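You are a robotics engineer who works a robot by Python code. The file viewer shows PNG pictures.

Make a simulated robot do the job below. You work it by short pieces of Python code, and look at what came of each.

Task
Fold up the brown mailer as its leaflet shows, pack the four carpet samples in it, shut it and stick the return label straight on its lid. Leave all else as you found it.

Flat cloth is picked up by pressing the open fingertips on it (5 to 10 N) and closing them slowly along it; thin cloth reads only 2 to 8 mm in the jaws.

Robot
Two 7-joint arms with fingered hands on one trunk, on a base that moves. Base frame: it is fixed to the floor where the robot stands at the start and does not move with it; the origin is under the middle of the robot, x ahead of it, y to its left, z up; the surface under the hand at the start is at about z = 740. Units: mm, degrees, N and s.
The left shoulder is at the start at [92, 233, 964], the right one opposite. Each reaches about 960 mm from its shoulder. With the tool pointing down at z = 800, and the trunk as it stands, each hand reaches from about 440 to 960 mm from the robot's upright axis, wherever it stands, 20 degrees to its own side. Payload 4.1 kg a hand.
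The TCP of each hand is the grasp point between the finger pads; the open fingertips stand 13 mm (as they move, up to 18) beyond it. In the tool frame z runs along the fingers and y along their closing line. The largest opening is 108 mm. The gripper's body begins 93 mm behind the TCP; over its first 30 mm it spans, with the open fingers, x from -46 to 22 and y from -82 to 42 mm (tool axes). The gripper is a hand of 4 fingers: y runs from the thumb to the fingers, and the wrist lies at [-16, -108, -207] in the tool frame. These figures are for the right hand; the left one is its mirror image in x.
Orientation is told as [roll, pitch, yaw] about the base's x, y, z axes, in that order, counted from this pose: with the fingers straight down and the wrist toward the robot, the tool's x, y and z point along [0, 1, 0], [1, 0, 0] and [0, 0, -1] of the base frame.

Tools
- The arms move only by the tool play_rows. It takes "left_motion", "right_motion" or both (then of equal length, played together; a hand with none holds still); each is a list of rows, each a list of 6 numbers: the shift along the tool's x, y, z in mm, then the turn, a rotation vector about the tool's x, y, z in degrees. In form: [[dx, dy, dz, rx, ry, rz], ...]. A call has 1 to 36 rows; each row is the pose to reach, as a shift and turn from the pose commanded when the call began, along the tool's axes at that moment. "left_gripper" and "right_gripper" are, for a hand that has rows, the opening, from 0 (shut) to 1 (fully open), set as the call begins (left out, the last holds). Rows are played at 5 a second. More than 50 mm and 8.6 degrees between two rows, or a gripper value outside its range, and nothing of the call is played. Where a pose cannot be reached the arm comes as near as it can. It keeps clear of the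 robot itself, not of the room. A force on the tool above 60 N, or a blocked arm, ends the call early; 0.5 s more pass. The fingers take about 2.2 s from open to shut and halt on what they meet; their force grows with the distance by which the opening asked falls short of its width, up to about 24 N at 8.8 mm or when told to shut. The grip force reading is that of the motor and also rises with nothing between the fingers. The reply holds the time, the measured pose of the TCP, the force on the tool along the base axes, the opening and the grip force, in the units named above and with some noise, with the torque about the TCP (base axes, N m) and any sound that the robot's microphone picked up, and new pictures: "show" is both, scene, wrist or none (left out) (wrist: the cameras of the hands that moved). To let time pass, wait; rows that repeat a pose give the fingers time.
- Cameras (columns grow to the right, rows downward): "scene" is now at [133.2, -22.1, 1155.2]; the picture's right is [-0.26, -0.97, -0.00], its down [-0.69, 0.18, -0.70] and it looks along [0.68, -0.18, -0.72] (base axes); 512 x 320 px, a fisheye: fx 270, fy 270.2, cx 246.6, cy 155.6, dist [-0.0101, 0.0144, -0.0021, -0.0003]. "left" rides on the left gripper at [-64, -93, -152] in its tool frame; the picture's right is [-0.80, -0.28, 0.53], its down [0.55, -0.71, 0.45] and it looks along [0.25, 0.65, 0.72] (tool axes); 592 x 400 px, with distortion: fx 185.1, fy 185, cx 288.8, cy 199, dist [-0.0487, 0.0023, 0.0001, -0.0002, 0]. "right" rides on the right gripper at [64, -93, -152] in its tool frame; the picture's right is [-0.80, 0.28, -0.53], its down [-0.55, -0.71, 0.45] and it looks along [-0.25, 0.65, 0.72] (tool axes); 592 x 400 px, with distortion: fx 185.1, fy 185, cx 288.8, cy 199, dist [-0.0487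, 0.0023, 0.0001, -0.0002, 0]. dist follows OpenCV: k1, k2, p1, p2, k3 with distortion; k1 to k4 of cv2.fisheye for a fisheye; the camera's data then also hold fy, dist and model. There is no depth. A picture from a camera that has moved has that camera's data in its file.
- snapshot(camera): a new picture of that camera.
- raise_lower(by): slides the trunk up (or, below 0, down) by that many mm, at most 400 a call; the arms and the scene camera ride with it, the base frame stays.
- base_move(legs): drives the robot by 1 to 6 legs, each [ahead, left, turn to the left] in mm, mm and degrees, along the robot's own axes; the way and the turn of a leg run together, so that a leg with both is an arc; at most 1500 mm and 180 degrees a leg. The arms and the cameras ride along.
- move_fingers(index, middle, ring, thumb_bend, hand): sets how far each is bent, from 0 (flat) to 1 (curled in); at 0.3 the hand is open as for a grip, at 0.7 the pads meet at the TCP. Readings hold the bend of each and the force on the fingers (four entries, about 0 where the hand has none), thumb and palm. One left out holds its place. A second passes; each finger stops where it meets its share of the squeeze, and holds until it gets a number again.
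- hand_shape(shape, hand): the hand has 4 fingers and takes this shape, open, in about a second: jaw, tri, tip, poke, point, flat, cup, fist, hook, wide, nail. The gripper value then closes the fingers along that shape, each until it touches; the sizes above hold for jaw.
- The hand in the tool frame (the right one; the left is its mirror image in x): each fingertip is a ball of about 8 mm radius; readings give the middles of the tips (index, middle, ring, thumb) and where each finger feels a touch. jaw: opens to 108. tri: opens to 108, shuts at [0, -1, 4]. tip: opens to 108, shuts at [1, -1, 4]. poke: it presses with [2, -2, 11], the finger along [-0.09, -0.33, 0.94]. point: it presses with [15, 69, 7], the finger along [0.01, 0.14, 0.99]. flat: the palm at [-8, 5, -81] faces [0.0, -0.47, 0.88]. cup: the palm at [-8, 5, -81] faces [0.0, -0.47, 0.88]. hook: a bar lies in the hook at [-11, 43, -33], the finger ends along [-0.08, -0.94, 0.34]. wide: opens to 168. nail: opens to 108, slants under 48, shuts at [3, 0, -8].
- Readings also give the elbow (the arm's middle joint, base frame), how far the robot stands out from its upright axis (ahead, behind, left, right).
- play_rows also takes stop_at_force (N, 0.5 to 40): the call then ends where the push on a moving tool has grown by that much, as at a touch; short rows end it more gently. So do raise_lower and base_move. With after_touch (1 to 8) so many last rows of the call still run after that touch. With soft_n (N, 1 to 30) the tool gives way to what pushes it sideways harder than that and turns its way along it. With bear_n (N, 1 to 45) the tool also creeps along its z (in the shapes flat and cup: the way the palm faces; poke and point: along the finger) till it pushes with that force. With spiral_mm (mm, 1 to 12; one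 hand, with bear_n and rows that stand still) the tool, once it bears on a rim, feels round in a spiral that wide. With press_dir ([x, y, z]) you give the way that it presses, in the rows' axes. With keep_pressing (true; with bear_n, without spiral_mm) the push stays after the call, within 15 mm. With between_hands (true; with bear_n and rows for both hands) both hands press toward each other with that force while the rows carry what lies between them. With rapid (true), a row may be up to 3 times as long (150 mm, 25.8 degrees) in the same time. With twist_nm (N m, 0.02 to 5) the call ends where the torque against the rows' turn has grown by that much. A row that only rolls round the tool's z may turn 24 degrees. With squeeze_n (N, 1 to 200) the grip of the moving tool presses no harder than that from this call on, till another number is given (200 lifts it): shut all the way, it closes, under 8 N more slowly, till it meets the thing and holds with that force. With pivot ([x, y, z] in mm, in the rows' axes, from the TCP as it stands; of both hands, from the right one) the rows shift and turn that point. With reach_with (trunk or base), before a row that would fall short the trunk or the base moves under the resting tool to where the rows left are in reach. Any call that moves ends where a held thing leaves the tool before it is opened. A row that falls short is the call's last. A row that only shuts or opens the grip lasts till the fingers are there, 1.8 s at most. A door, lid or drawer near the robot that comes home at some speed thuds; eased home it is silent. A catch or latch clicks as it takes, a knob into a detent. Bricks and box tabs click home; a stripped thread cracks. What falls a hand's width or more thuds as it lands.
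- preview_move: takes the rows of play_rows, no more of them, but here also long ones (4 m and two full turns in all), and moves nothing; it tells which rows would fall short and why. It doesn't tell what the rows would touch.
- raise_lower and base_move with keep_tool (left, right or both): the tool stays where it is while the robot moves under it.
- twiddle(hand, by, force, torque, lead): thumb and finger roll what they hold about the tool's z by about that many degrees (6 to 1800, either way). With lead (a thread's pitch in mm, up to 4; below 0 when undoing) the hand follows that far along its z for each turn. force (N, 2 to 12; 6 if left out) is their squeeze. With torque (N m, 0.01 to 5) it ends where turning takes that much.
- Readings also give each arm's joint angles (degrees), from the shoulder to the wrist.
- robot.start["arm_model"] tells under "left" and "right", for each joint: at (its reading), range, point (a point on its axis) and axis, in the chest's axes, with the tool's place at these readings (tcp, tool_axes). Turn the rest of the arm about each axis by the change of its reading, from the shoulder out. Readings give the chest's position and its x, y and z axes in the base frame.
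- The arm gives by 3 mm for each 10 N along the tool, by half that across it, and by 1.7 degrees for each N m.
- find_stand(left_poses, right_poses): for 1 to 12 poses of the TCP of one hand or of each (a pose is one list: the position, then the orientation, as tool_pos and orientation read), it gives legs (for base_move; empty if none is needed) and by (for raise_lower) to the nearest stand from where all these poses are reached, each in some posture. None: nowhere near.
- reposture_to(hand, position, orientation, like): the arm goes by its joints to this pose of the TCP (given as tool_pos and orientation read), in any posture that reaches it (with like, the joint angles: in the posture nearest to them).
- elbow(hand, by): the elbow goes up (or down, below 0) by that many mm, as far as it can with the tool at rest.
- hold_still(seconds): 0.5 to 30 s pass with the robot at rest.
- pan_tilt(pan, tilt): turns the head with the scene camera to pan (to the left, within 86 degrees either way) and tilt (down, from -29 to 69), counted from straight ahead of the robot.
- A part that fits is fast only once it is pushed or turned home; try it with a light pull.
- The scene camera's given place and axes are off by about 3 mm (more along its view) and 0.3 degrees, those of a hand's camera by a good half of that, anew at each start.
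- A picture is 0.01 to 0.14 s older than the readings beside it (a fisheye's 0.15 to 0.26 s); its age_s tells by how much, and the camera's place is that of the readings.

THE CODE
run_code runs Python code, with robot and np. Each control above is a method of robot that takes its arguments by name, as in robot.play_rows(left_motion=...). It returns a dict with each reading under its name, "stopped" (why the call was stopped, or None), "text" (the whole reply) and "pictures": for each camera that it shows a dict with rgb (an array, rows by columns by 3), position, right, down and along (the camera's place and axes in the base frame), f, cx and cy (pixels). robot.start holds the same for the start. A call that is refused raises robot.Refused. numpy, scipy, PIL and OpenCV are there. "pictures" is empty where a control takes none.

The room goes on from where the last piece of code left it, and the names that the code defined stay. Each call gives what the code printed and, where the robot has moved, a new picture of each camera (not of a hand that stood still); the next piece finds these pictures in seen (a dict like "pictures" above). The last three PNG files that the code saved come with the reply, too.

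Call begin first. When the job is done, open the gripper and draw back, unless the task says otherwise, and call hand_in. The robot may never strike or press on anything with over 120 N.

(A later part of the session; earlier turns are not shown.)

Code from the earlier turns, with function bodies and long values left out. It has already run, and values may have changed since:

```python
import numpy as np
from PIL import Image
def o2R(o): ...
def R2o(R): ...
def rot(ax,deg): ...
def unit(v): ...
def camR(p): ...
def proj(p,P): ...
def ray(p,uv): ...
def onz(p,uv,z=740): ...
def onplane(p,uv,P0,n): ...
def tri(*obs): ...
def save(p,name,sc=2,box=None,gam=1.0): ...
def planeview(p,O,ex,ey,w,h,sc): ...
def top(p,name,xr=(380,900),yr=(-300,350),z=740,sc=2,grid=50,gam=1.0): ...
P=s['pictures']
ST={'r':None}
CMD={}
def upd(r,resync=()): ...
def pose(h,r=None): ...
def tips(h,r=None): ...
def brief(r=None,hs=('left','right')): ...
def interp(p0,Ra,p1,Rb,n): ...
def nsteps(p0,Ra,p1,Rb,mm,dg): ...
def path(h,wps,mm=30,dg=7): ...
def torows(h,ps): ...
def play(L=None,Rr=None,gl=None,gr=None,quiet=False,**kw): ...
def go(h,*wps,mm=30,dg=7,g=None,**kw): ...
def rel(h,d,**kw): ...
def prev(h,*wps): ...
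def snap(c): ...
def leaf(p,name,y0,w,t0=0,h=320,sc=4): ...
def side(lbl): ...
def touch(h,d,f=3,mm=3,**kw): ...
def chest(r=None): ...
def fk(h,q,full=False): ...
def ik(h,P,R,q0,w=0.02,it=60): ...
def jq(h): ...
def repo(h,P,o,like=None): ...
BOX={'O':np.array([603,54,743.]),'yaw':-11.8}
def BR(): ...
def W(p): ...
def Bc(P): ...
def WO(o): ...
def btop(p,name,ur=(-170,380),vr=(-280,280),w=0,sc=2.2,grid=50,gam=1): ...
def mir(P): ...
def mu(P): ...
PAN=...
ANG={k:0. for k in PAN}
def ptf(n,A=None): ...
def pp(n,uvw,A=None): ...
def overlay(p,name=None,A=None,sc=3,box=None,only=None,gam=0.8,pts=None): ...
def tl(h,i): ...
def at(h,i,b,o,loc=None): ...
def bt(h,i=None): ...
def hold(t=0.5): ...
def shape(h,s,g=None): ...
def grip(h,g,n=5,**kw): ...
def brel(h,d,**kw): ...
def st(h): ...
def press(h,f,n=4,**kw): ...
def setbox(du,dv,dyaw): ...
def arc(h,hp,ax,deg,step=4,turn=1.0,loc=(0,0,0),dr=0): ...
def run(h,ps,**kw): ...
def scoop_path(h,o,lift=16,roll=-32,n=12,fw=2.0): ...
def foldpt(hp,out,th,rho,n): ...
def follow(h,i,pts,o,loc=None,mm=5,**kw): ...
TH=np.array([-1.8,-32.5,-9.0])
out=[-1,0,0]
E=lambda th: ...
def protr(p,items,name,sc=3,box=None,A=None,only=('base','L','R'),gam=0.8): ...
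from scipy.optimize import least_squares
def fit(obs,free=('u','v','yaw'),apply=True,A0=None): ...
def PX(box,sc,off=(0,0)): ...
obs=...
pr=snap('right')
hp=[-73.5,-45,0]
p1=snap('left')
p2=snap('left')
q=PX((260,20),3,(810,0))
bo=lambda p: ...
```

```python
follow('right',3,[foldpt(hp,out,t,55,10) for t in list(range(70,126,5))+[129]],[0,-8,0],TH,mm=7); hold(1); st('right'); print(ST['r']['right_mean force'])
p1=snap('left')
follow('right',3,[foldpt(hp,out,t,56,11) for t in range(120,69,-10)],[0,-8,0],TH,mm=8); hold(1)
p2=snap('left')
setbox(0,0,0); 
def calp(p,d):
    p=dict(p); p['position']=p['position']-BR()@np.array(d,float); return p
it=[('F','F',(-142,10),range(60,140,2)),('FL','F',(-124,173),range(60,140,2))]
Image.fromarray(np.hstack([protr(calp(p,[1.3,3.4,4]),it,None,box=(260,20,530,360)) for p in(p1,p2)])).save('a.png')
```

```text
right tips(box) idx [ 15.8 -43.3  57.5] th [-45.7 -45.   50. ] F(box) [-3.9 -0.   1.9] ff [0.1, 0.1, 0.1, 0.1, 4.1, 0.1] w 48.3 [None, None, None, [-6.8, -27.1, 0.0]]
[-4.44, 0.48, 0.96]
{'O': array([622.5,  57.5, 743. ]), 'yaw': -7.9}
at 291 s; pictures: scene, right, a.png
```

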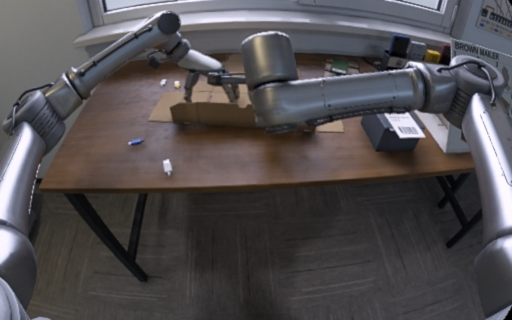

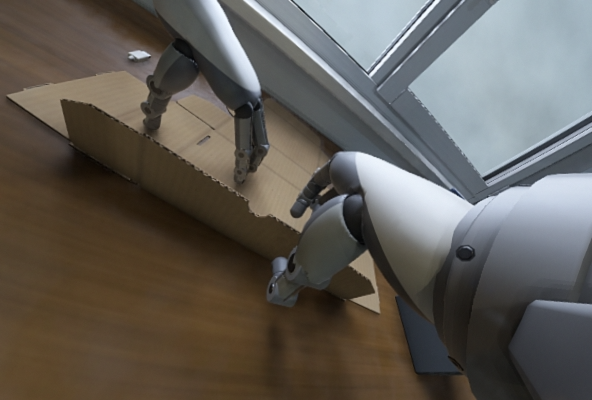

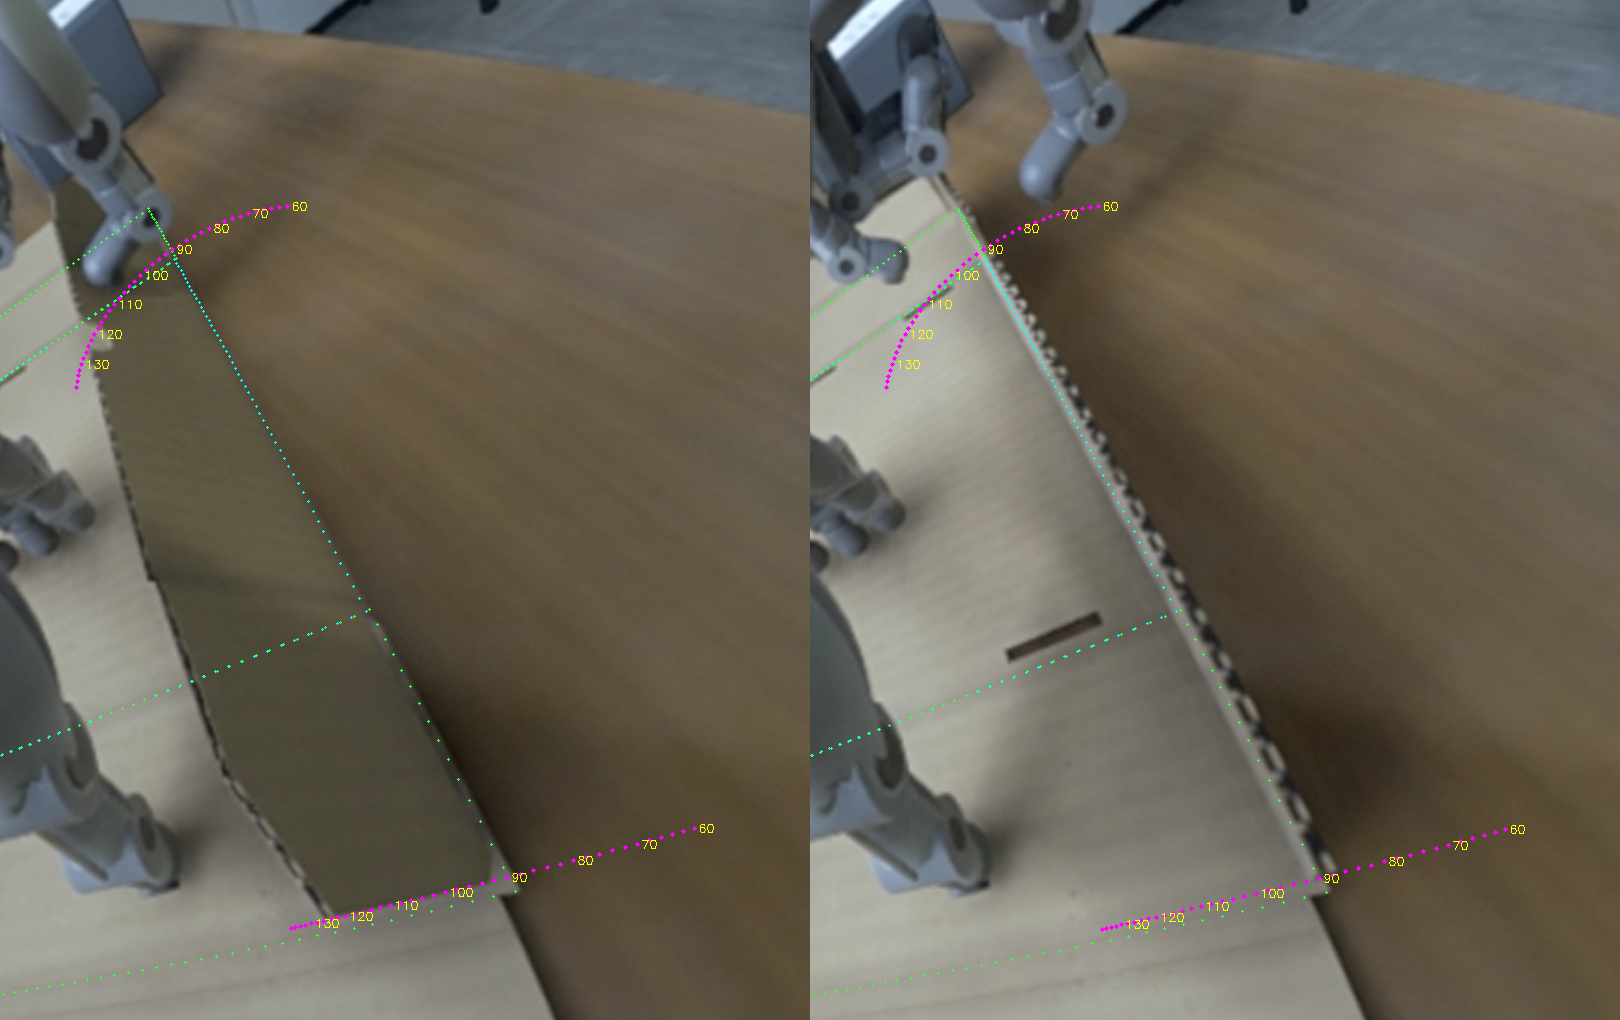

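```python
ANG['F']=89
follow('right',3,[[-110,-45,110]],[0,-8,0],TH,mm=20)
go('right',(W([0,-220,130]),WO([0,0,20])),quiet=True); hold()
pr=snap('right'); psn=snap('scene'); pl=snap('left')
overlay(psn,'a.png',sc=4,box=(120,0,440,200))
save(pr,'b.png',2.5,box=(0,0,420,400))
print(jq('right'), jq('left'))
```

```text
[ 87.8  64.6 -70.5 110.   73.7 -67.6  52.9] [ 72.   45.8 -51.2  80.4 104.7 -73.  -39.6]
at 298 s; pictures: scene, right, a.png, b.png
```

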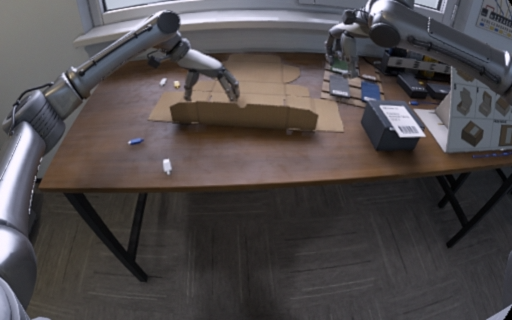

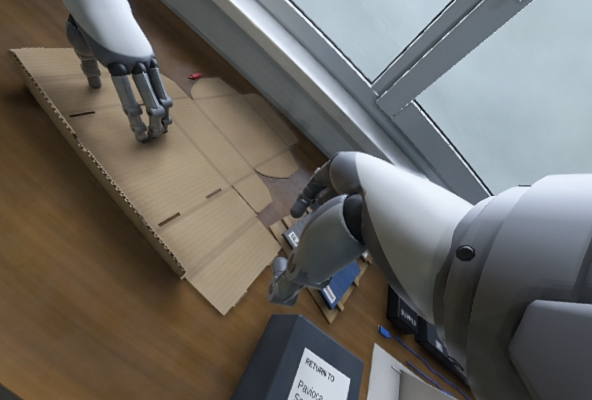

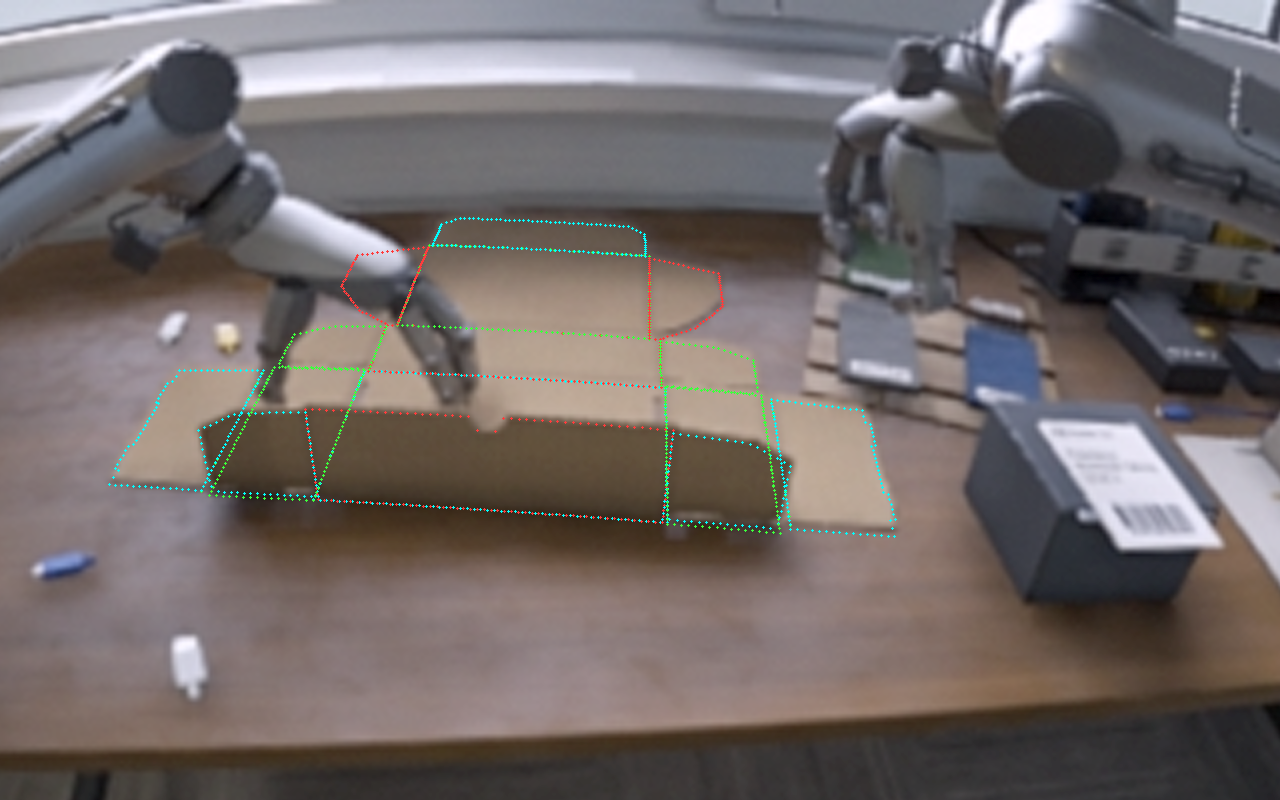

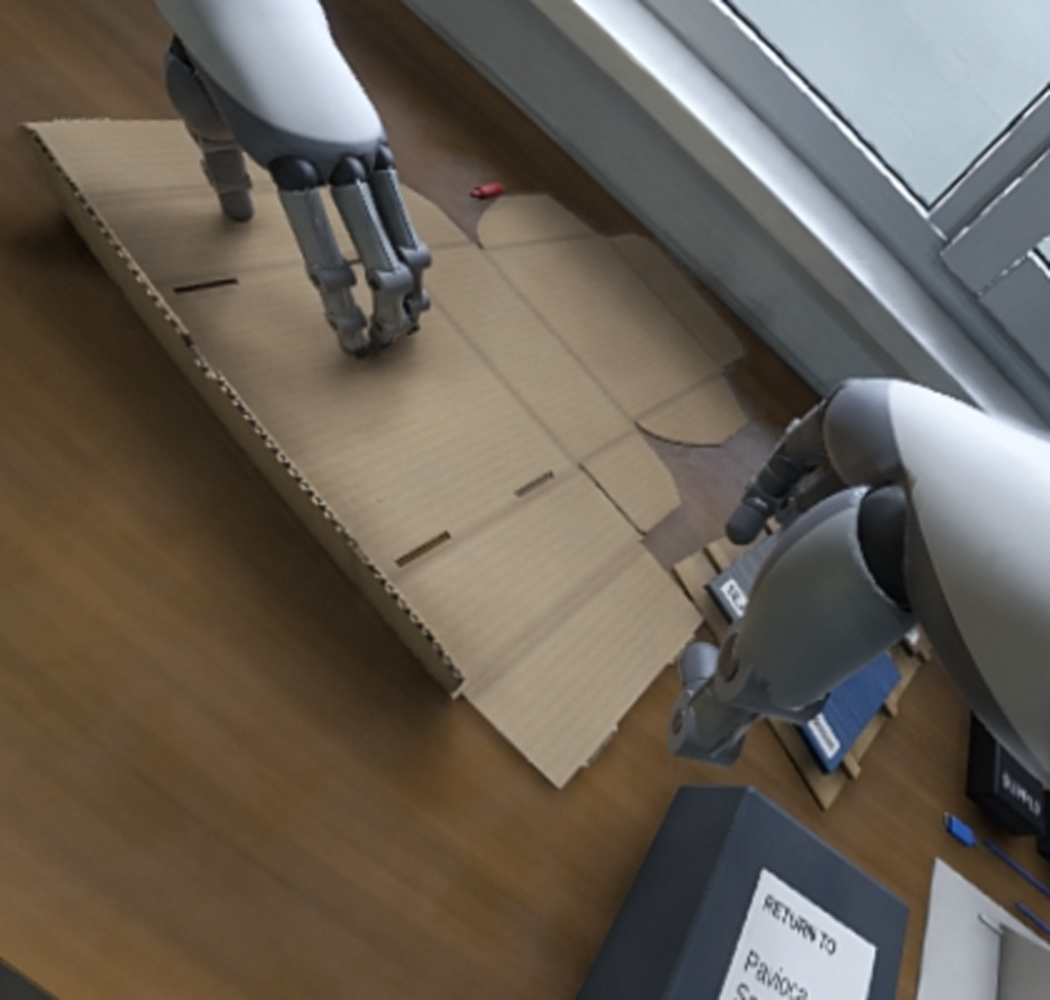

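```python
def line_pt(p1,a,b,p2,c):
    n=np.cross(ray(p1,a),ray(p1,b)); return onplane(p2,c,p1['position'],n)
print('sill bottom',line_pt(pr,(212,0),(362,151),psn,(280,28)),'top',line_pt(pr,(229,0),(400,164),psn,(280,21.5)))
print('table back',onz(pr,(163,0),741),onz(pr,(330,160),741))
a=top(P['right'],None,xr=(560,920),yr=(-400,260),z=743,sc=1.8); b=top(pr,None,xr=(560,920),yr=(-400,260),z=743,sc=1.8)
Image.fromarray(np.vstack([a,b])).save('a.png')
```

```text
sill bottom [829.7 -52.5 895.5] top [-144.   101.8 1206.6]
table back [991.7 481.8 741. ] [1000.8 -185.1  741. ]
at 298 s; pictures: a.png
```

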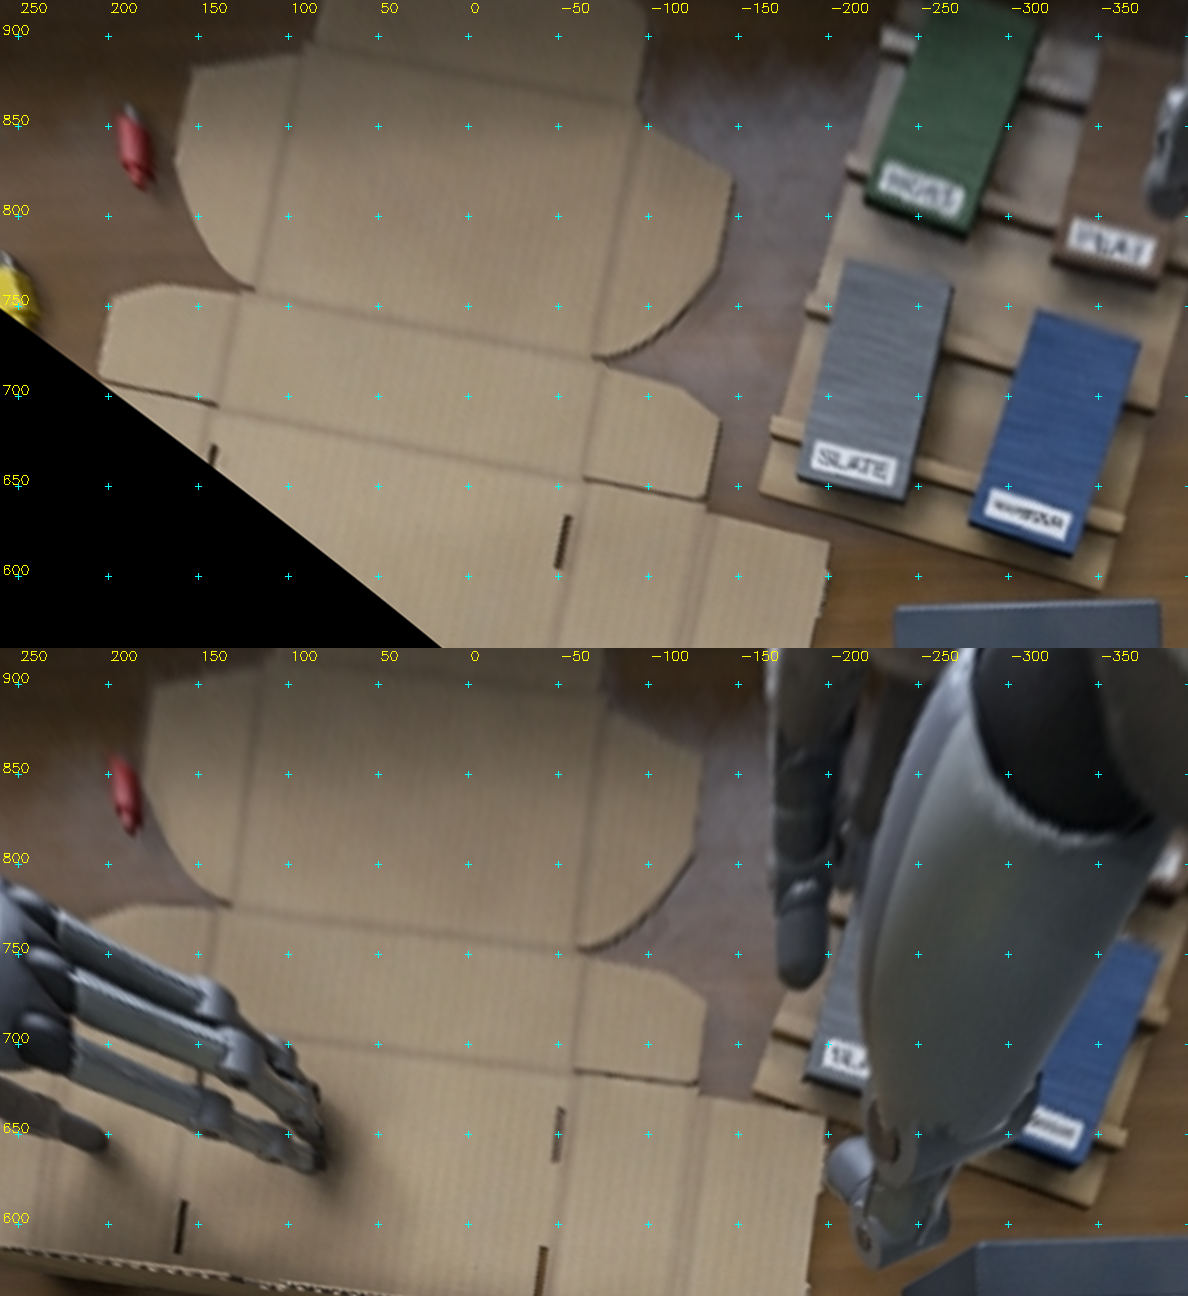

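```python
r=press('left',10,n=4); st('left')
r=rel('left',[-48,0,0],mm=4,bear_n=10,keep_pressing=True,quiet=True); st('left')
BOX['O']+=[-48,0,0]
go('right',(W([30,-190,70]),WO([0,-10,20])),quiet=True); hold()
pr=snap('right'); psn=snap('scene'); pl=snap('left')
overlay(pr,'a.png',sc=3,box=(0,0,420,400))
overlay(pl,'b.png',sc=2,box=(100,0,592,400));
```

```text
left tips(box) idx [ 8.2 28.7  9.5] th [  6.7 150.1   8.3] F(box) [0.6 3.7 8.7] ff [0.0, 7.2, 0.0, 0.0, 2.4, 0.1] w 99.4 [None, [14.1, 63.9, 12.9], None, [5.0, -66.1, 8.9]]
left tips(box) idx [-39.6  21.5   9.8] th [-41.1 141.9   8.4] F(box) [ 2.9  1.4 10.9] ff [0.1, 6.7, 0.0, 0.1, 4.2, 0.0] w 98.9 [None, [11.9, 64.1, 12.9], None, [4.3, -64.7, 9.1]]
at 308 s; pictures: scene, right, left, a.png, b.png
```

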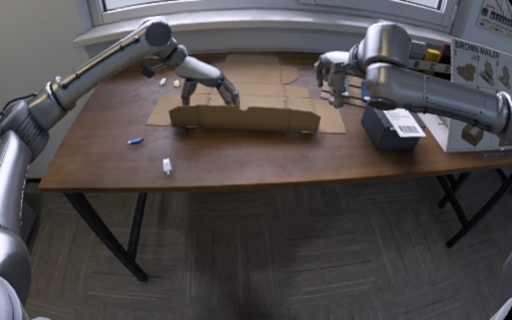

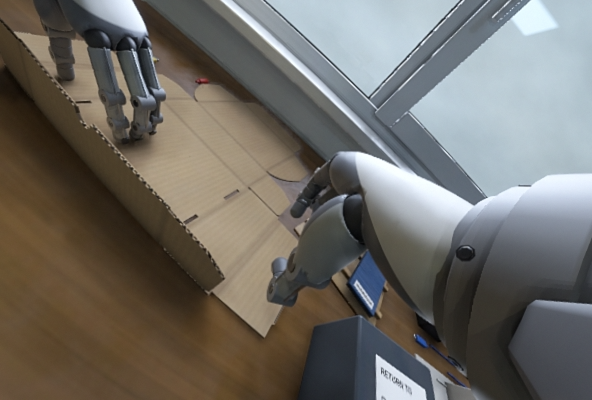

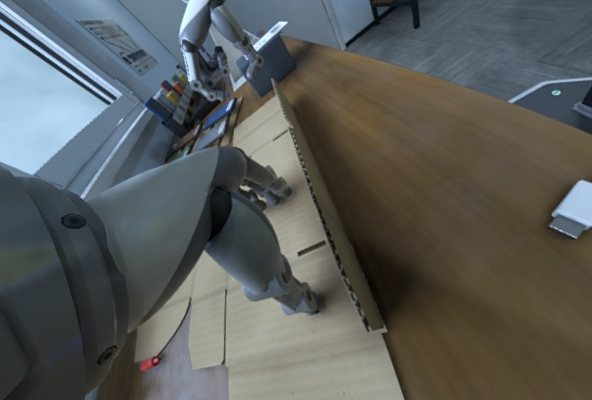

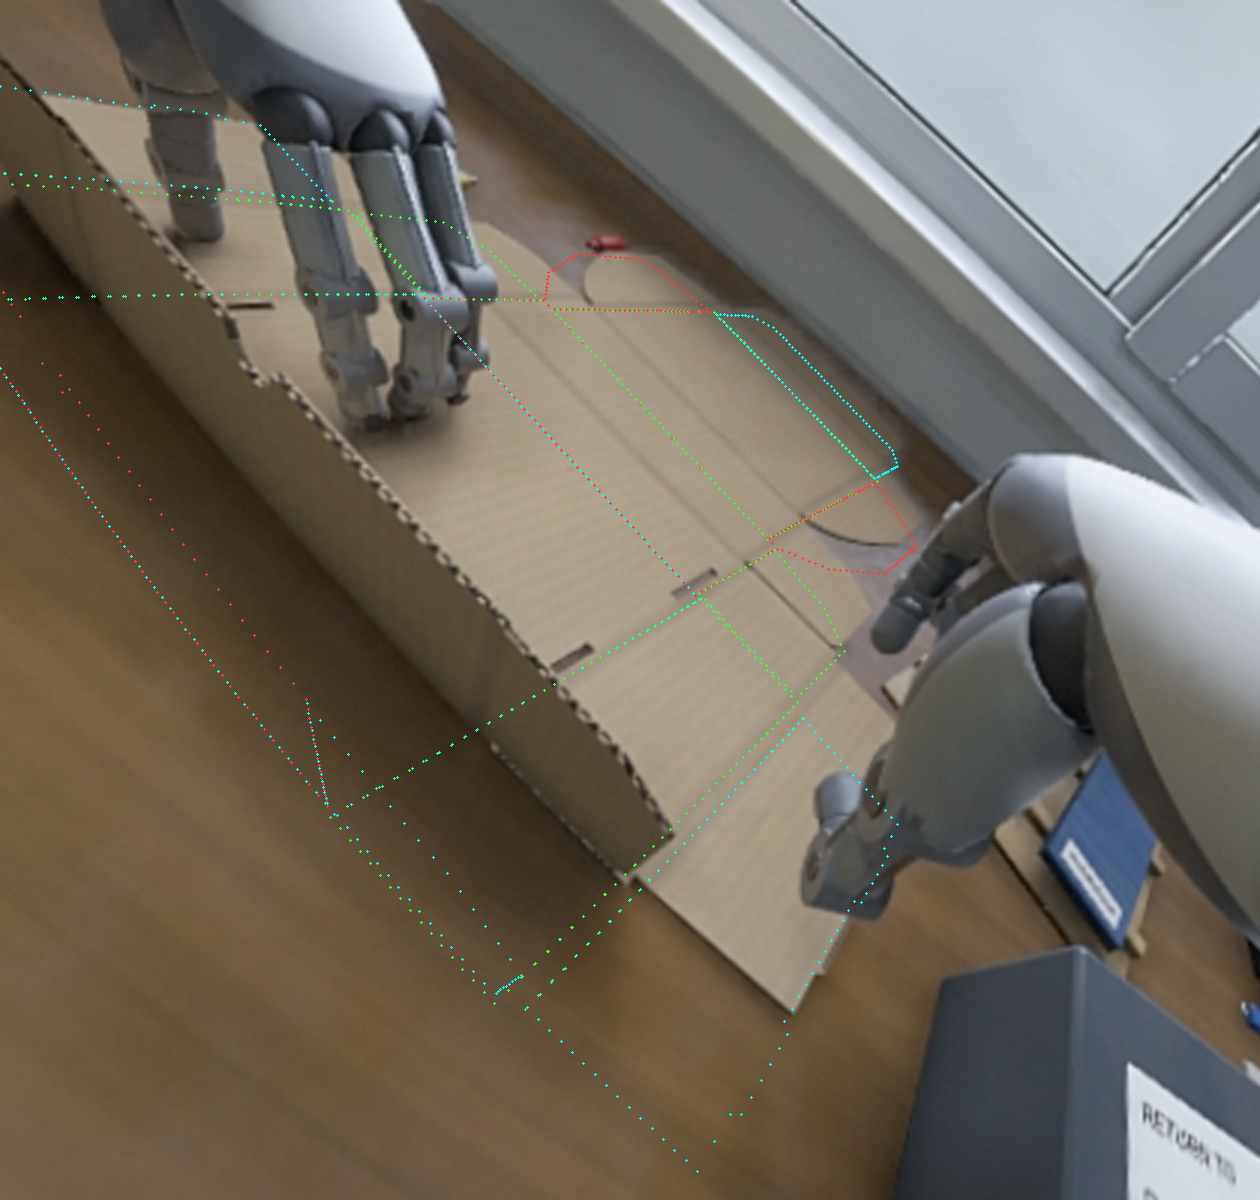

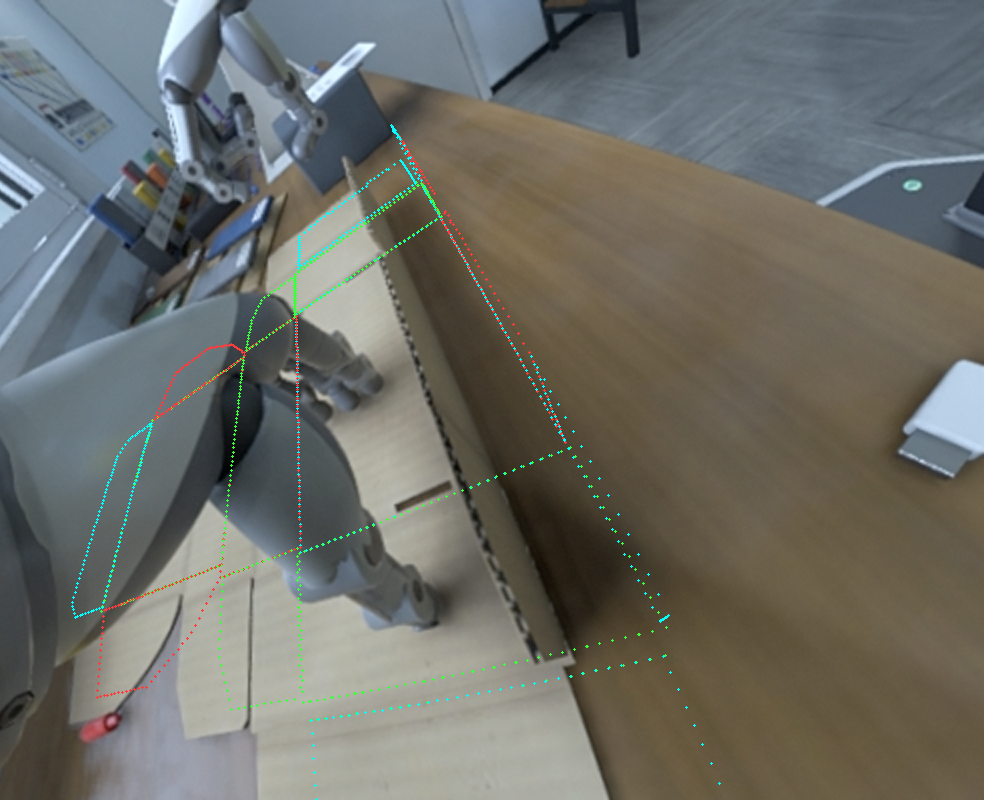

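```python
BOX['O']+=[42,0,0]
print('sill bottom',line_pt(pr,(600/3,0),(1075/3,452/3),psn,(280,28)),'top',line_pt(pr,(665/3,0),(1160/3,480/3),psn,(280,21.5)))
go('right',(W([-20,-230,140]),WO([0,0,20])),quiet=True)
brel('left',[10,0,25],mm=6,quiet=True)
go('left',(W([10,30,110]),WO([0,0,-75])),quiet=True)
shape('left','wide'); hold(); print(ST['r']['left_fingertips'])
pl=snap('left'); psn=snap('scene'); pr=snap('right')
btop(calp(pl,[1.3,3.4,4]),'a.png',ur=(-100,300),vr=(-260,280),sc=2)
btop(pr,'b.png',ur=(-100,370),vr=(-280,260),sc=2);
```

```text
sill bottom [1078.1  -92.   813. ] top [987.9 -76.3 867.4]
[[-9.0, 91.1, -19.3], [10.6, 91.3, -18.7], [28.1, 91.7, -23.6], [10.0, -89.8, -17.4]]
at 316 s; pictures: scene, right, left, a.png, b.png
```

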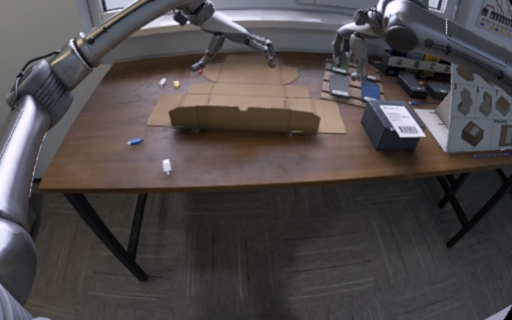

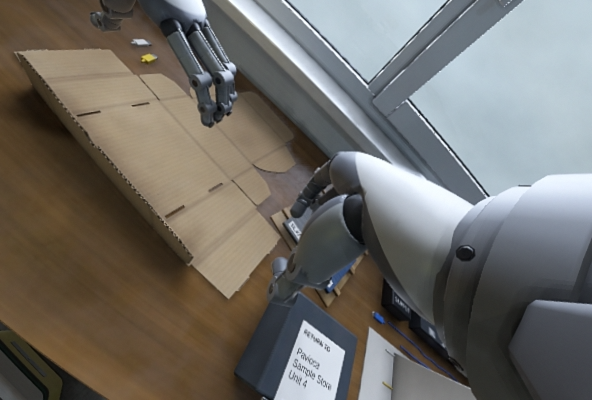

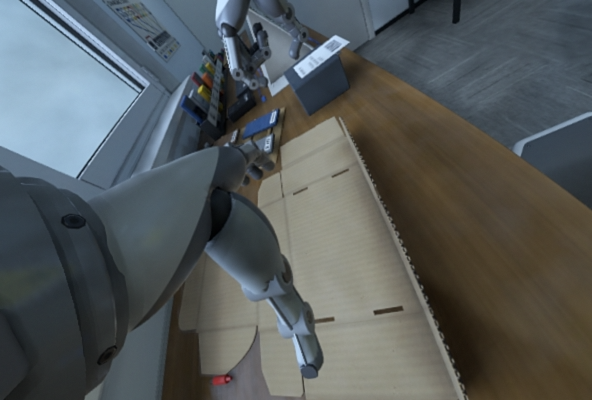

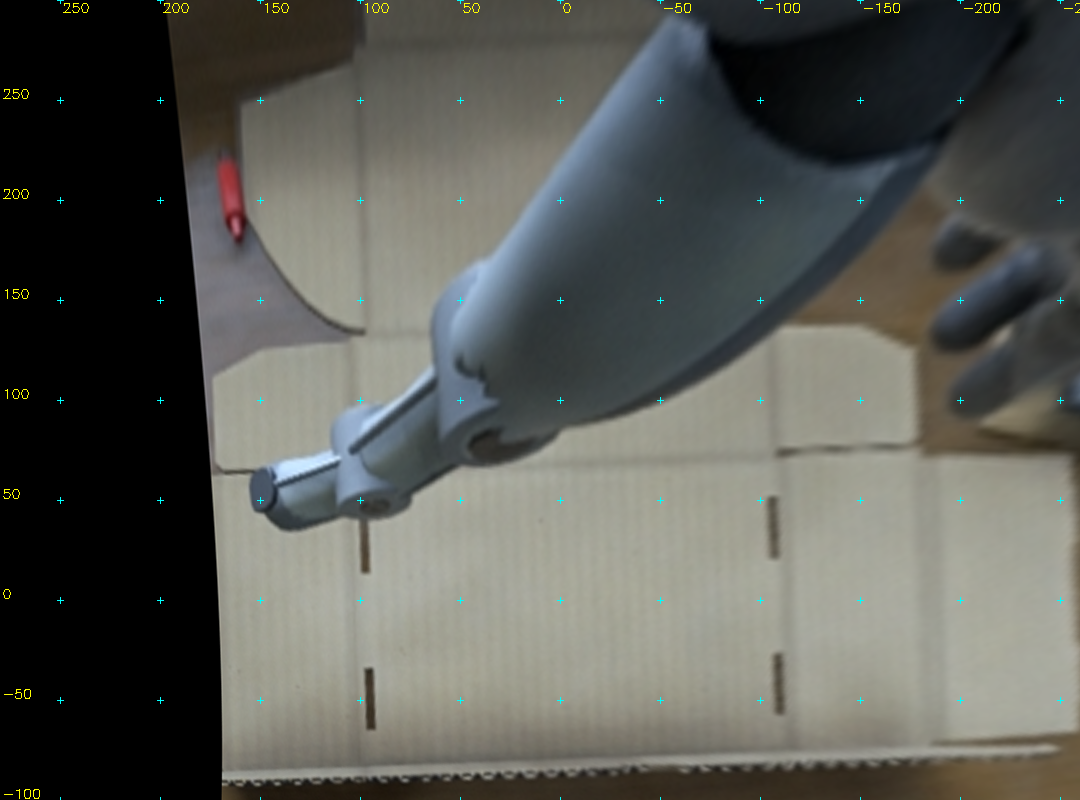

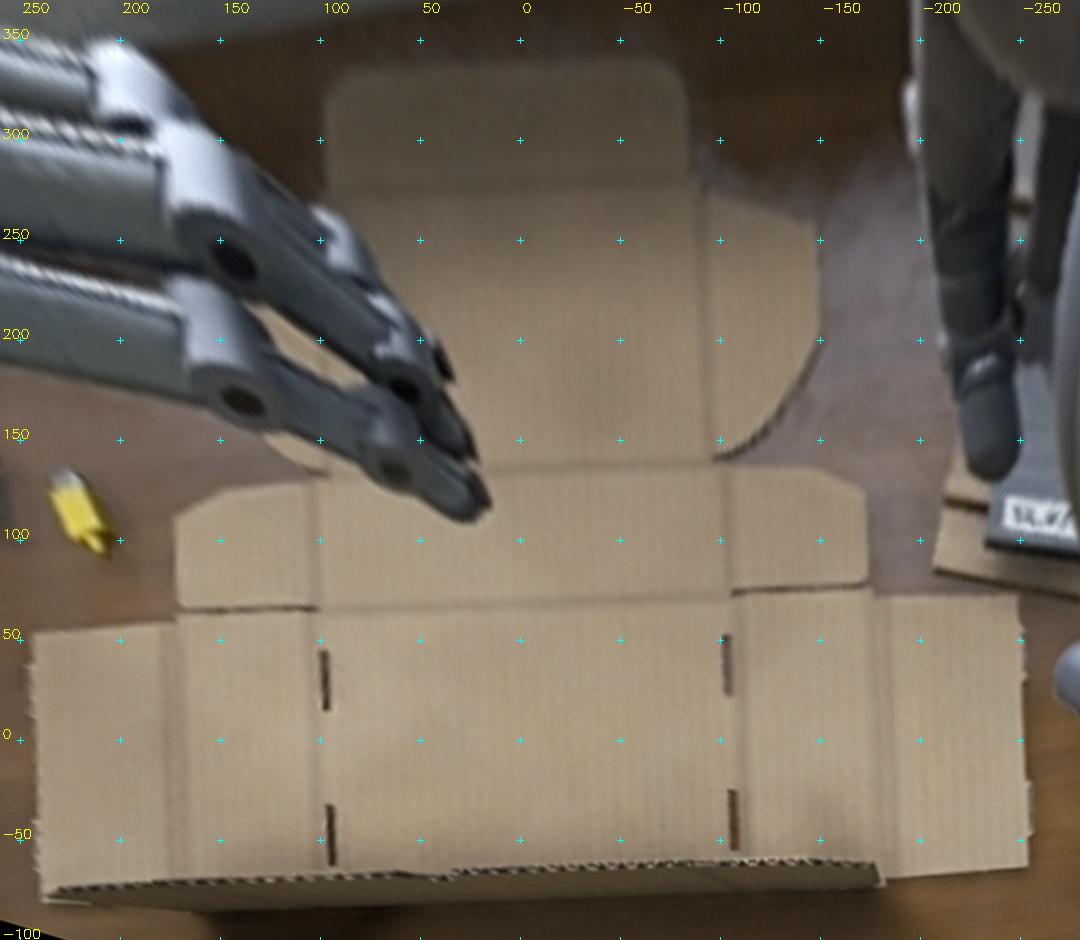

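```python
setbox(-5.7,-5.2,2.15)
go('left',(W([15,20,40]),WO([0,0.3,-82])),(W([15,20,-3]),None),quiet=True); st('left')
r=touch('left',[0,0,-14],f=3,mm=2)
r=press('left',9,n=5); st('left'); print(ST['r']['left_fingertips'])
p0,R0_=CMD['left']; Q=rot('z',-4); c=BOX['O']
p1_=c+Q@(p0-c)+[-10,-4,0]
r=go('left',(p1_,Q@R0_),(p1_+[-36,0,0],None),mm=4,dg=1,bear_n=9,keep_pressing=True,quiet=True); st('left')
BOX['O']=BOX['O']+[-46,-4,0]; BOX['yaw']-=4
pr=snap('right'); btop(pr,'b.png',ur=(-100,370),vr=(-280,260),sc=2);
```

```text
{'O': array([610.1,  53.2, 743. ]), 'yaw': -5.75}
left tips(box) idx [ 16.4 -71.1   9.7] th [ 11.1 110.7   9.8] F(box) [-0.   0.1  0.3] ff [0.0, 0.1, 0.1, 0.1, 0.0, 0.0] w 168.1 
t=318.9 STOP:stopped in row 3 (left hand): the force on the tool changed by as much as was asked; the commanded pose now lies on the row's line, as far along as the tool got
  left [626.0, 72.2, 733.4] [-0.4, 0.7, -88.0] F [0.5, 0.7, 2.0] w 168.1 g 0.2 ff [0.0, 0.8, 0.0, 0.0, 0.9, 0.1]
   > left_touch: [-, [13.7, 96.0, -10.8], -, [10.6, -90.3, -9.1]]
   > left joints allow a turn about the tool's z of: [60.0, -210.0]
   > stops so far: 3
   > stopped in row 3 (left hand): the force on the tool changed by as much as was asked; the commanded pose now lies on the row's line, as far along as the tool got
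left tips(box) idx [ 17.1 -70.9   7.2] th [ 12.7 112.9   6.1] F(box) [-0.5  1.8 10.5] ff [0.0, 5.3, 0.1, 0.0, 4.7, 0.1] w 168.1 [None, [12.4, 97.4, -12.0], None, [9.7, -89.7, -10.3]]
[[-9.0, 91.1, -19.3], [10.6, 91.3, -18.7], [28.1, 91.7, -23.6], [11.5, -91.6, -17.2]]
left tips(box) idx [-32.5 -81.1   7.6] th [-24.6 102.6   6.5] F(box) [3.9 0.2 8.9] ff [0.0, 5.9, 0.0, 0.1, 3.3, 0.0] w 168.0 [None, [12.2, 96.2, -10.6], None, [11.6, -89.8, -10.0]]
at 323 s; pictures: scene, left, b.png
```

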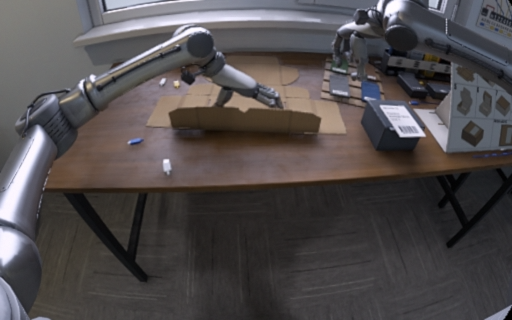

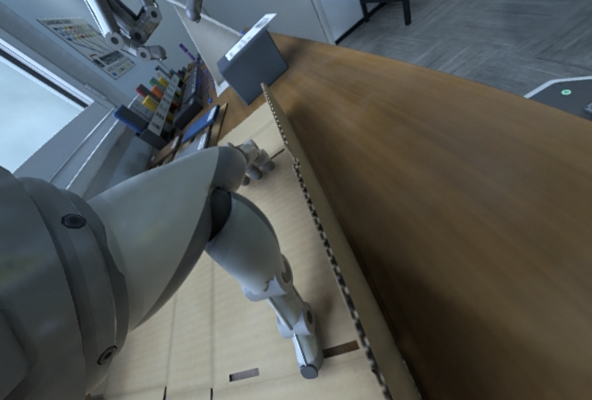

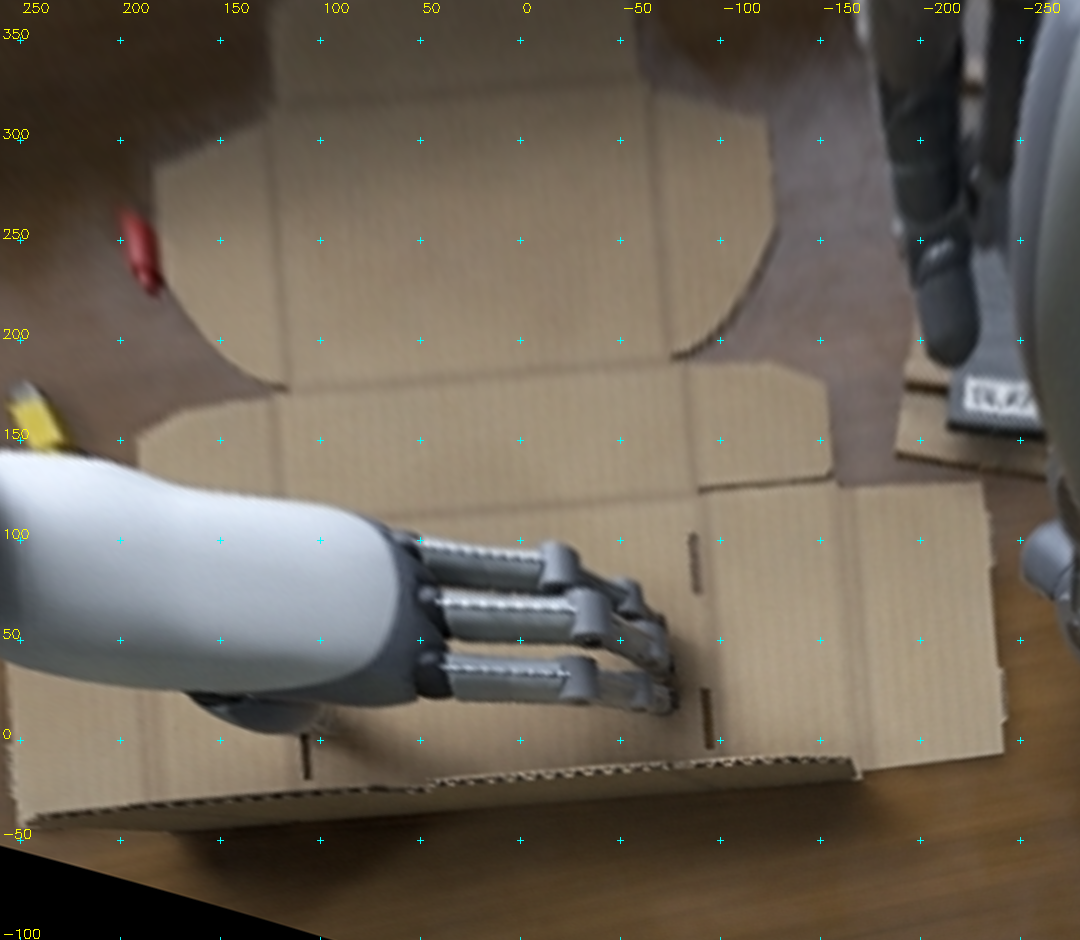

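```python
BOX['O']=BOX['O']-[-46,-4,0]; BOX['yaw']+=4
brel('left',[10,0,25],mm=6,quiet=True)
go('left',(W([-20,40,110]),None),quiet=True)
shape('left','jaw',0.45)
go('left',(W([-75.5,55,110]),WO([0,0,0])),quiet=True); hold()
pl=snap('left'); pr=snap('right'); print(jq('left'),ST['r']['left_fingertips'])
overlay(pl,'a.png',sc=2,box=(150,0,592,400)); overlay(pr,'b.png',sc=2,box=(0,0,420,400));
```

```text
[ 82.8  52.3 -62.8 123.5  61.5 -93.1  84.8] [[-9.0, 31.0, 3.9], [10.0, 31.5, 3.4], [26.7, 32.9, -0.4], [3.0, -32.5, 2.8]]
at 333 s; pictures: scene, left, a.png, b.png
```

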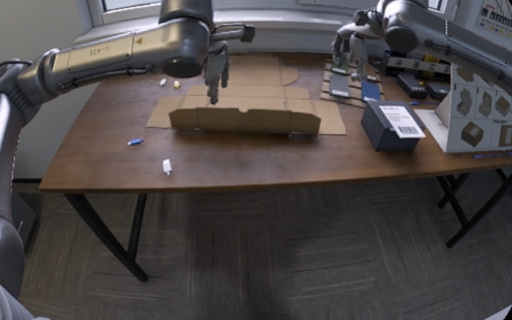

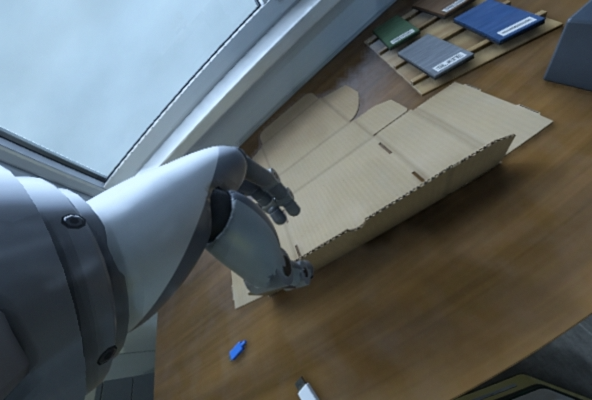

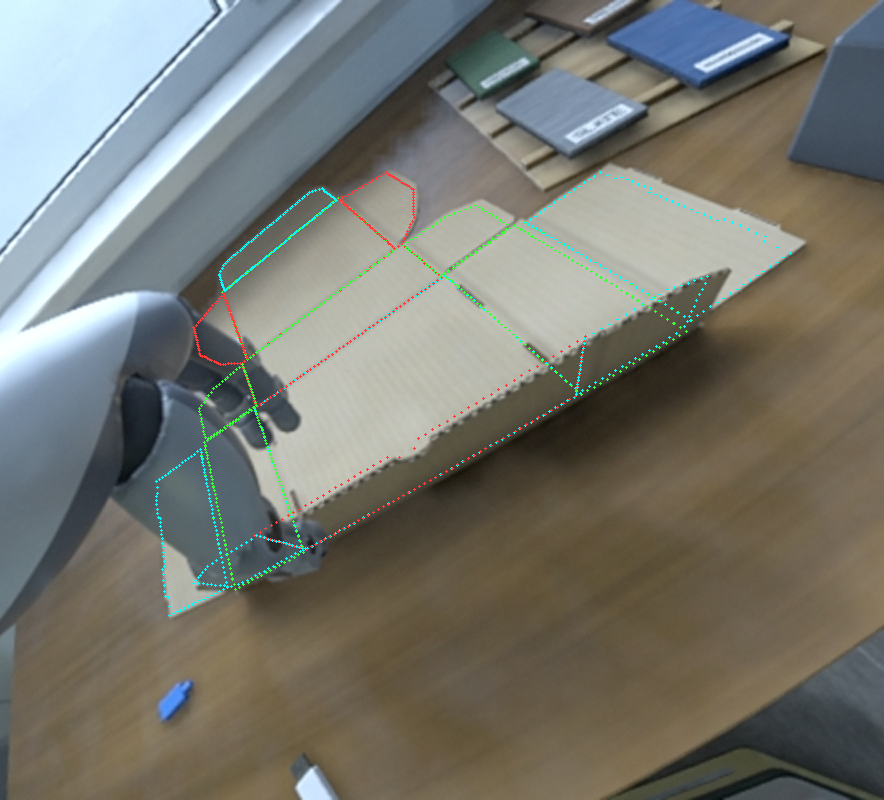

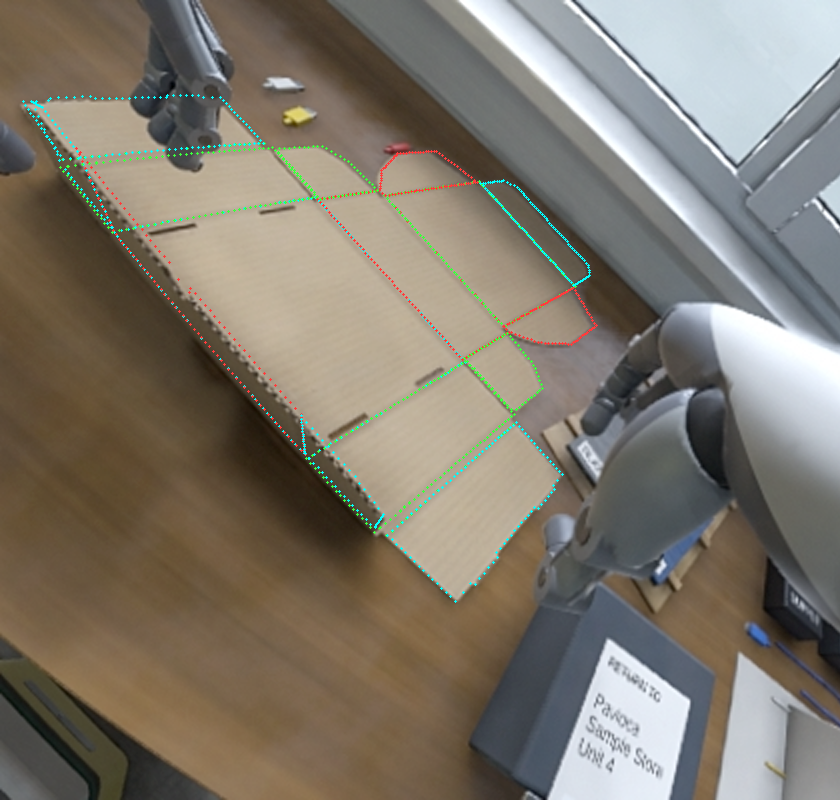

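```python
go('left',(W([-76.5,55,42]),None),mm=12,quiet=True)
r=grip('left',0.0,n=8,squeeze_n=10); st('left'); print(r['left_fingertips'])
p0,R0_=CMD['left']; Q=rot('z',-4); c=BOX['O']
p1_=c+Q@(p0-c)+[-10,-6,0]
r=go('left',(p1_,Q@R0_),(p1_+[-36,0,0],None),mm=4,dg=1,quiet=True); st('left')
BOX['O']=BOX['O']+[-46,-6,0]; BOX['yaw']-=4
grip('left',0.5)
pr=snap('right'); btop(pr,'b.png',ur=(-100,370),vr=(-280,260),sc=2);
```

```text
left tips(box) idx [-73.3  44.5  37.1] th [-86.3  52.3  37.9] F(box) [ 0.1 -0.2  0.8] ff [5.5, 2.3, 1.4, 0.0, 8.5, 0.0] w 0.1 [[-9.5, -1.2, 4.3], [9.3, -1.5, 4.3], [27.3, -2.3, 1.2], [-1.5, -3.8, 1.9]]
[[-9.0, 2.9, 3.9], [9.8, 5.1, 4.2], [26.7, 4.3, -0.8], [-1.3, -10.1, 3.2]]
left tips(box) idx [-112.3   38.6   37.6] th [-126.2   48.2   38.6] F(box) [ 0.3  0.1 -0.1] ff [6.5, 1.8, 0.6, 0.0, 8.6, 0.0] w 0.9 [[-9.7, -0.4, 4.8], [8.1, -1.5, 3.6], [27.1, -2.8, 1.3], [-0.3, -4.4, 1.4]]
at 344 s; pictures: scene, left, b.png
```

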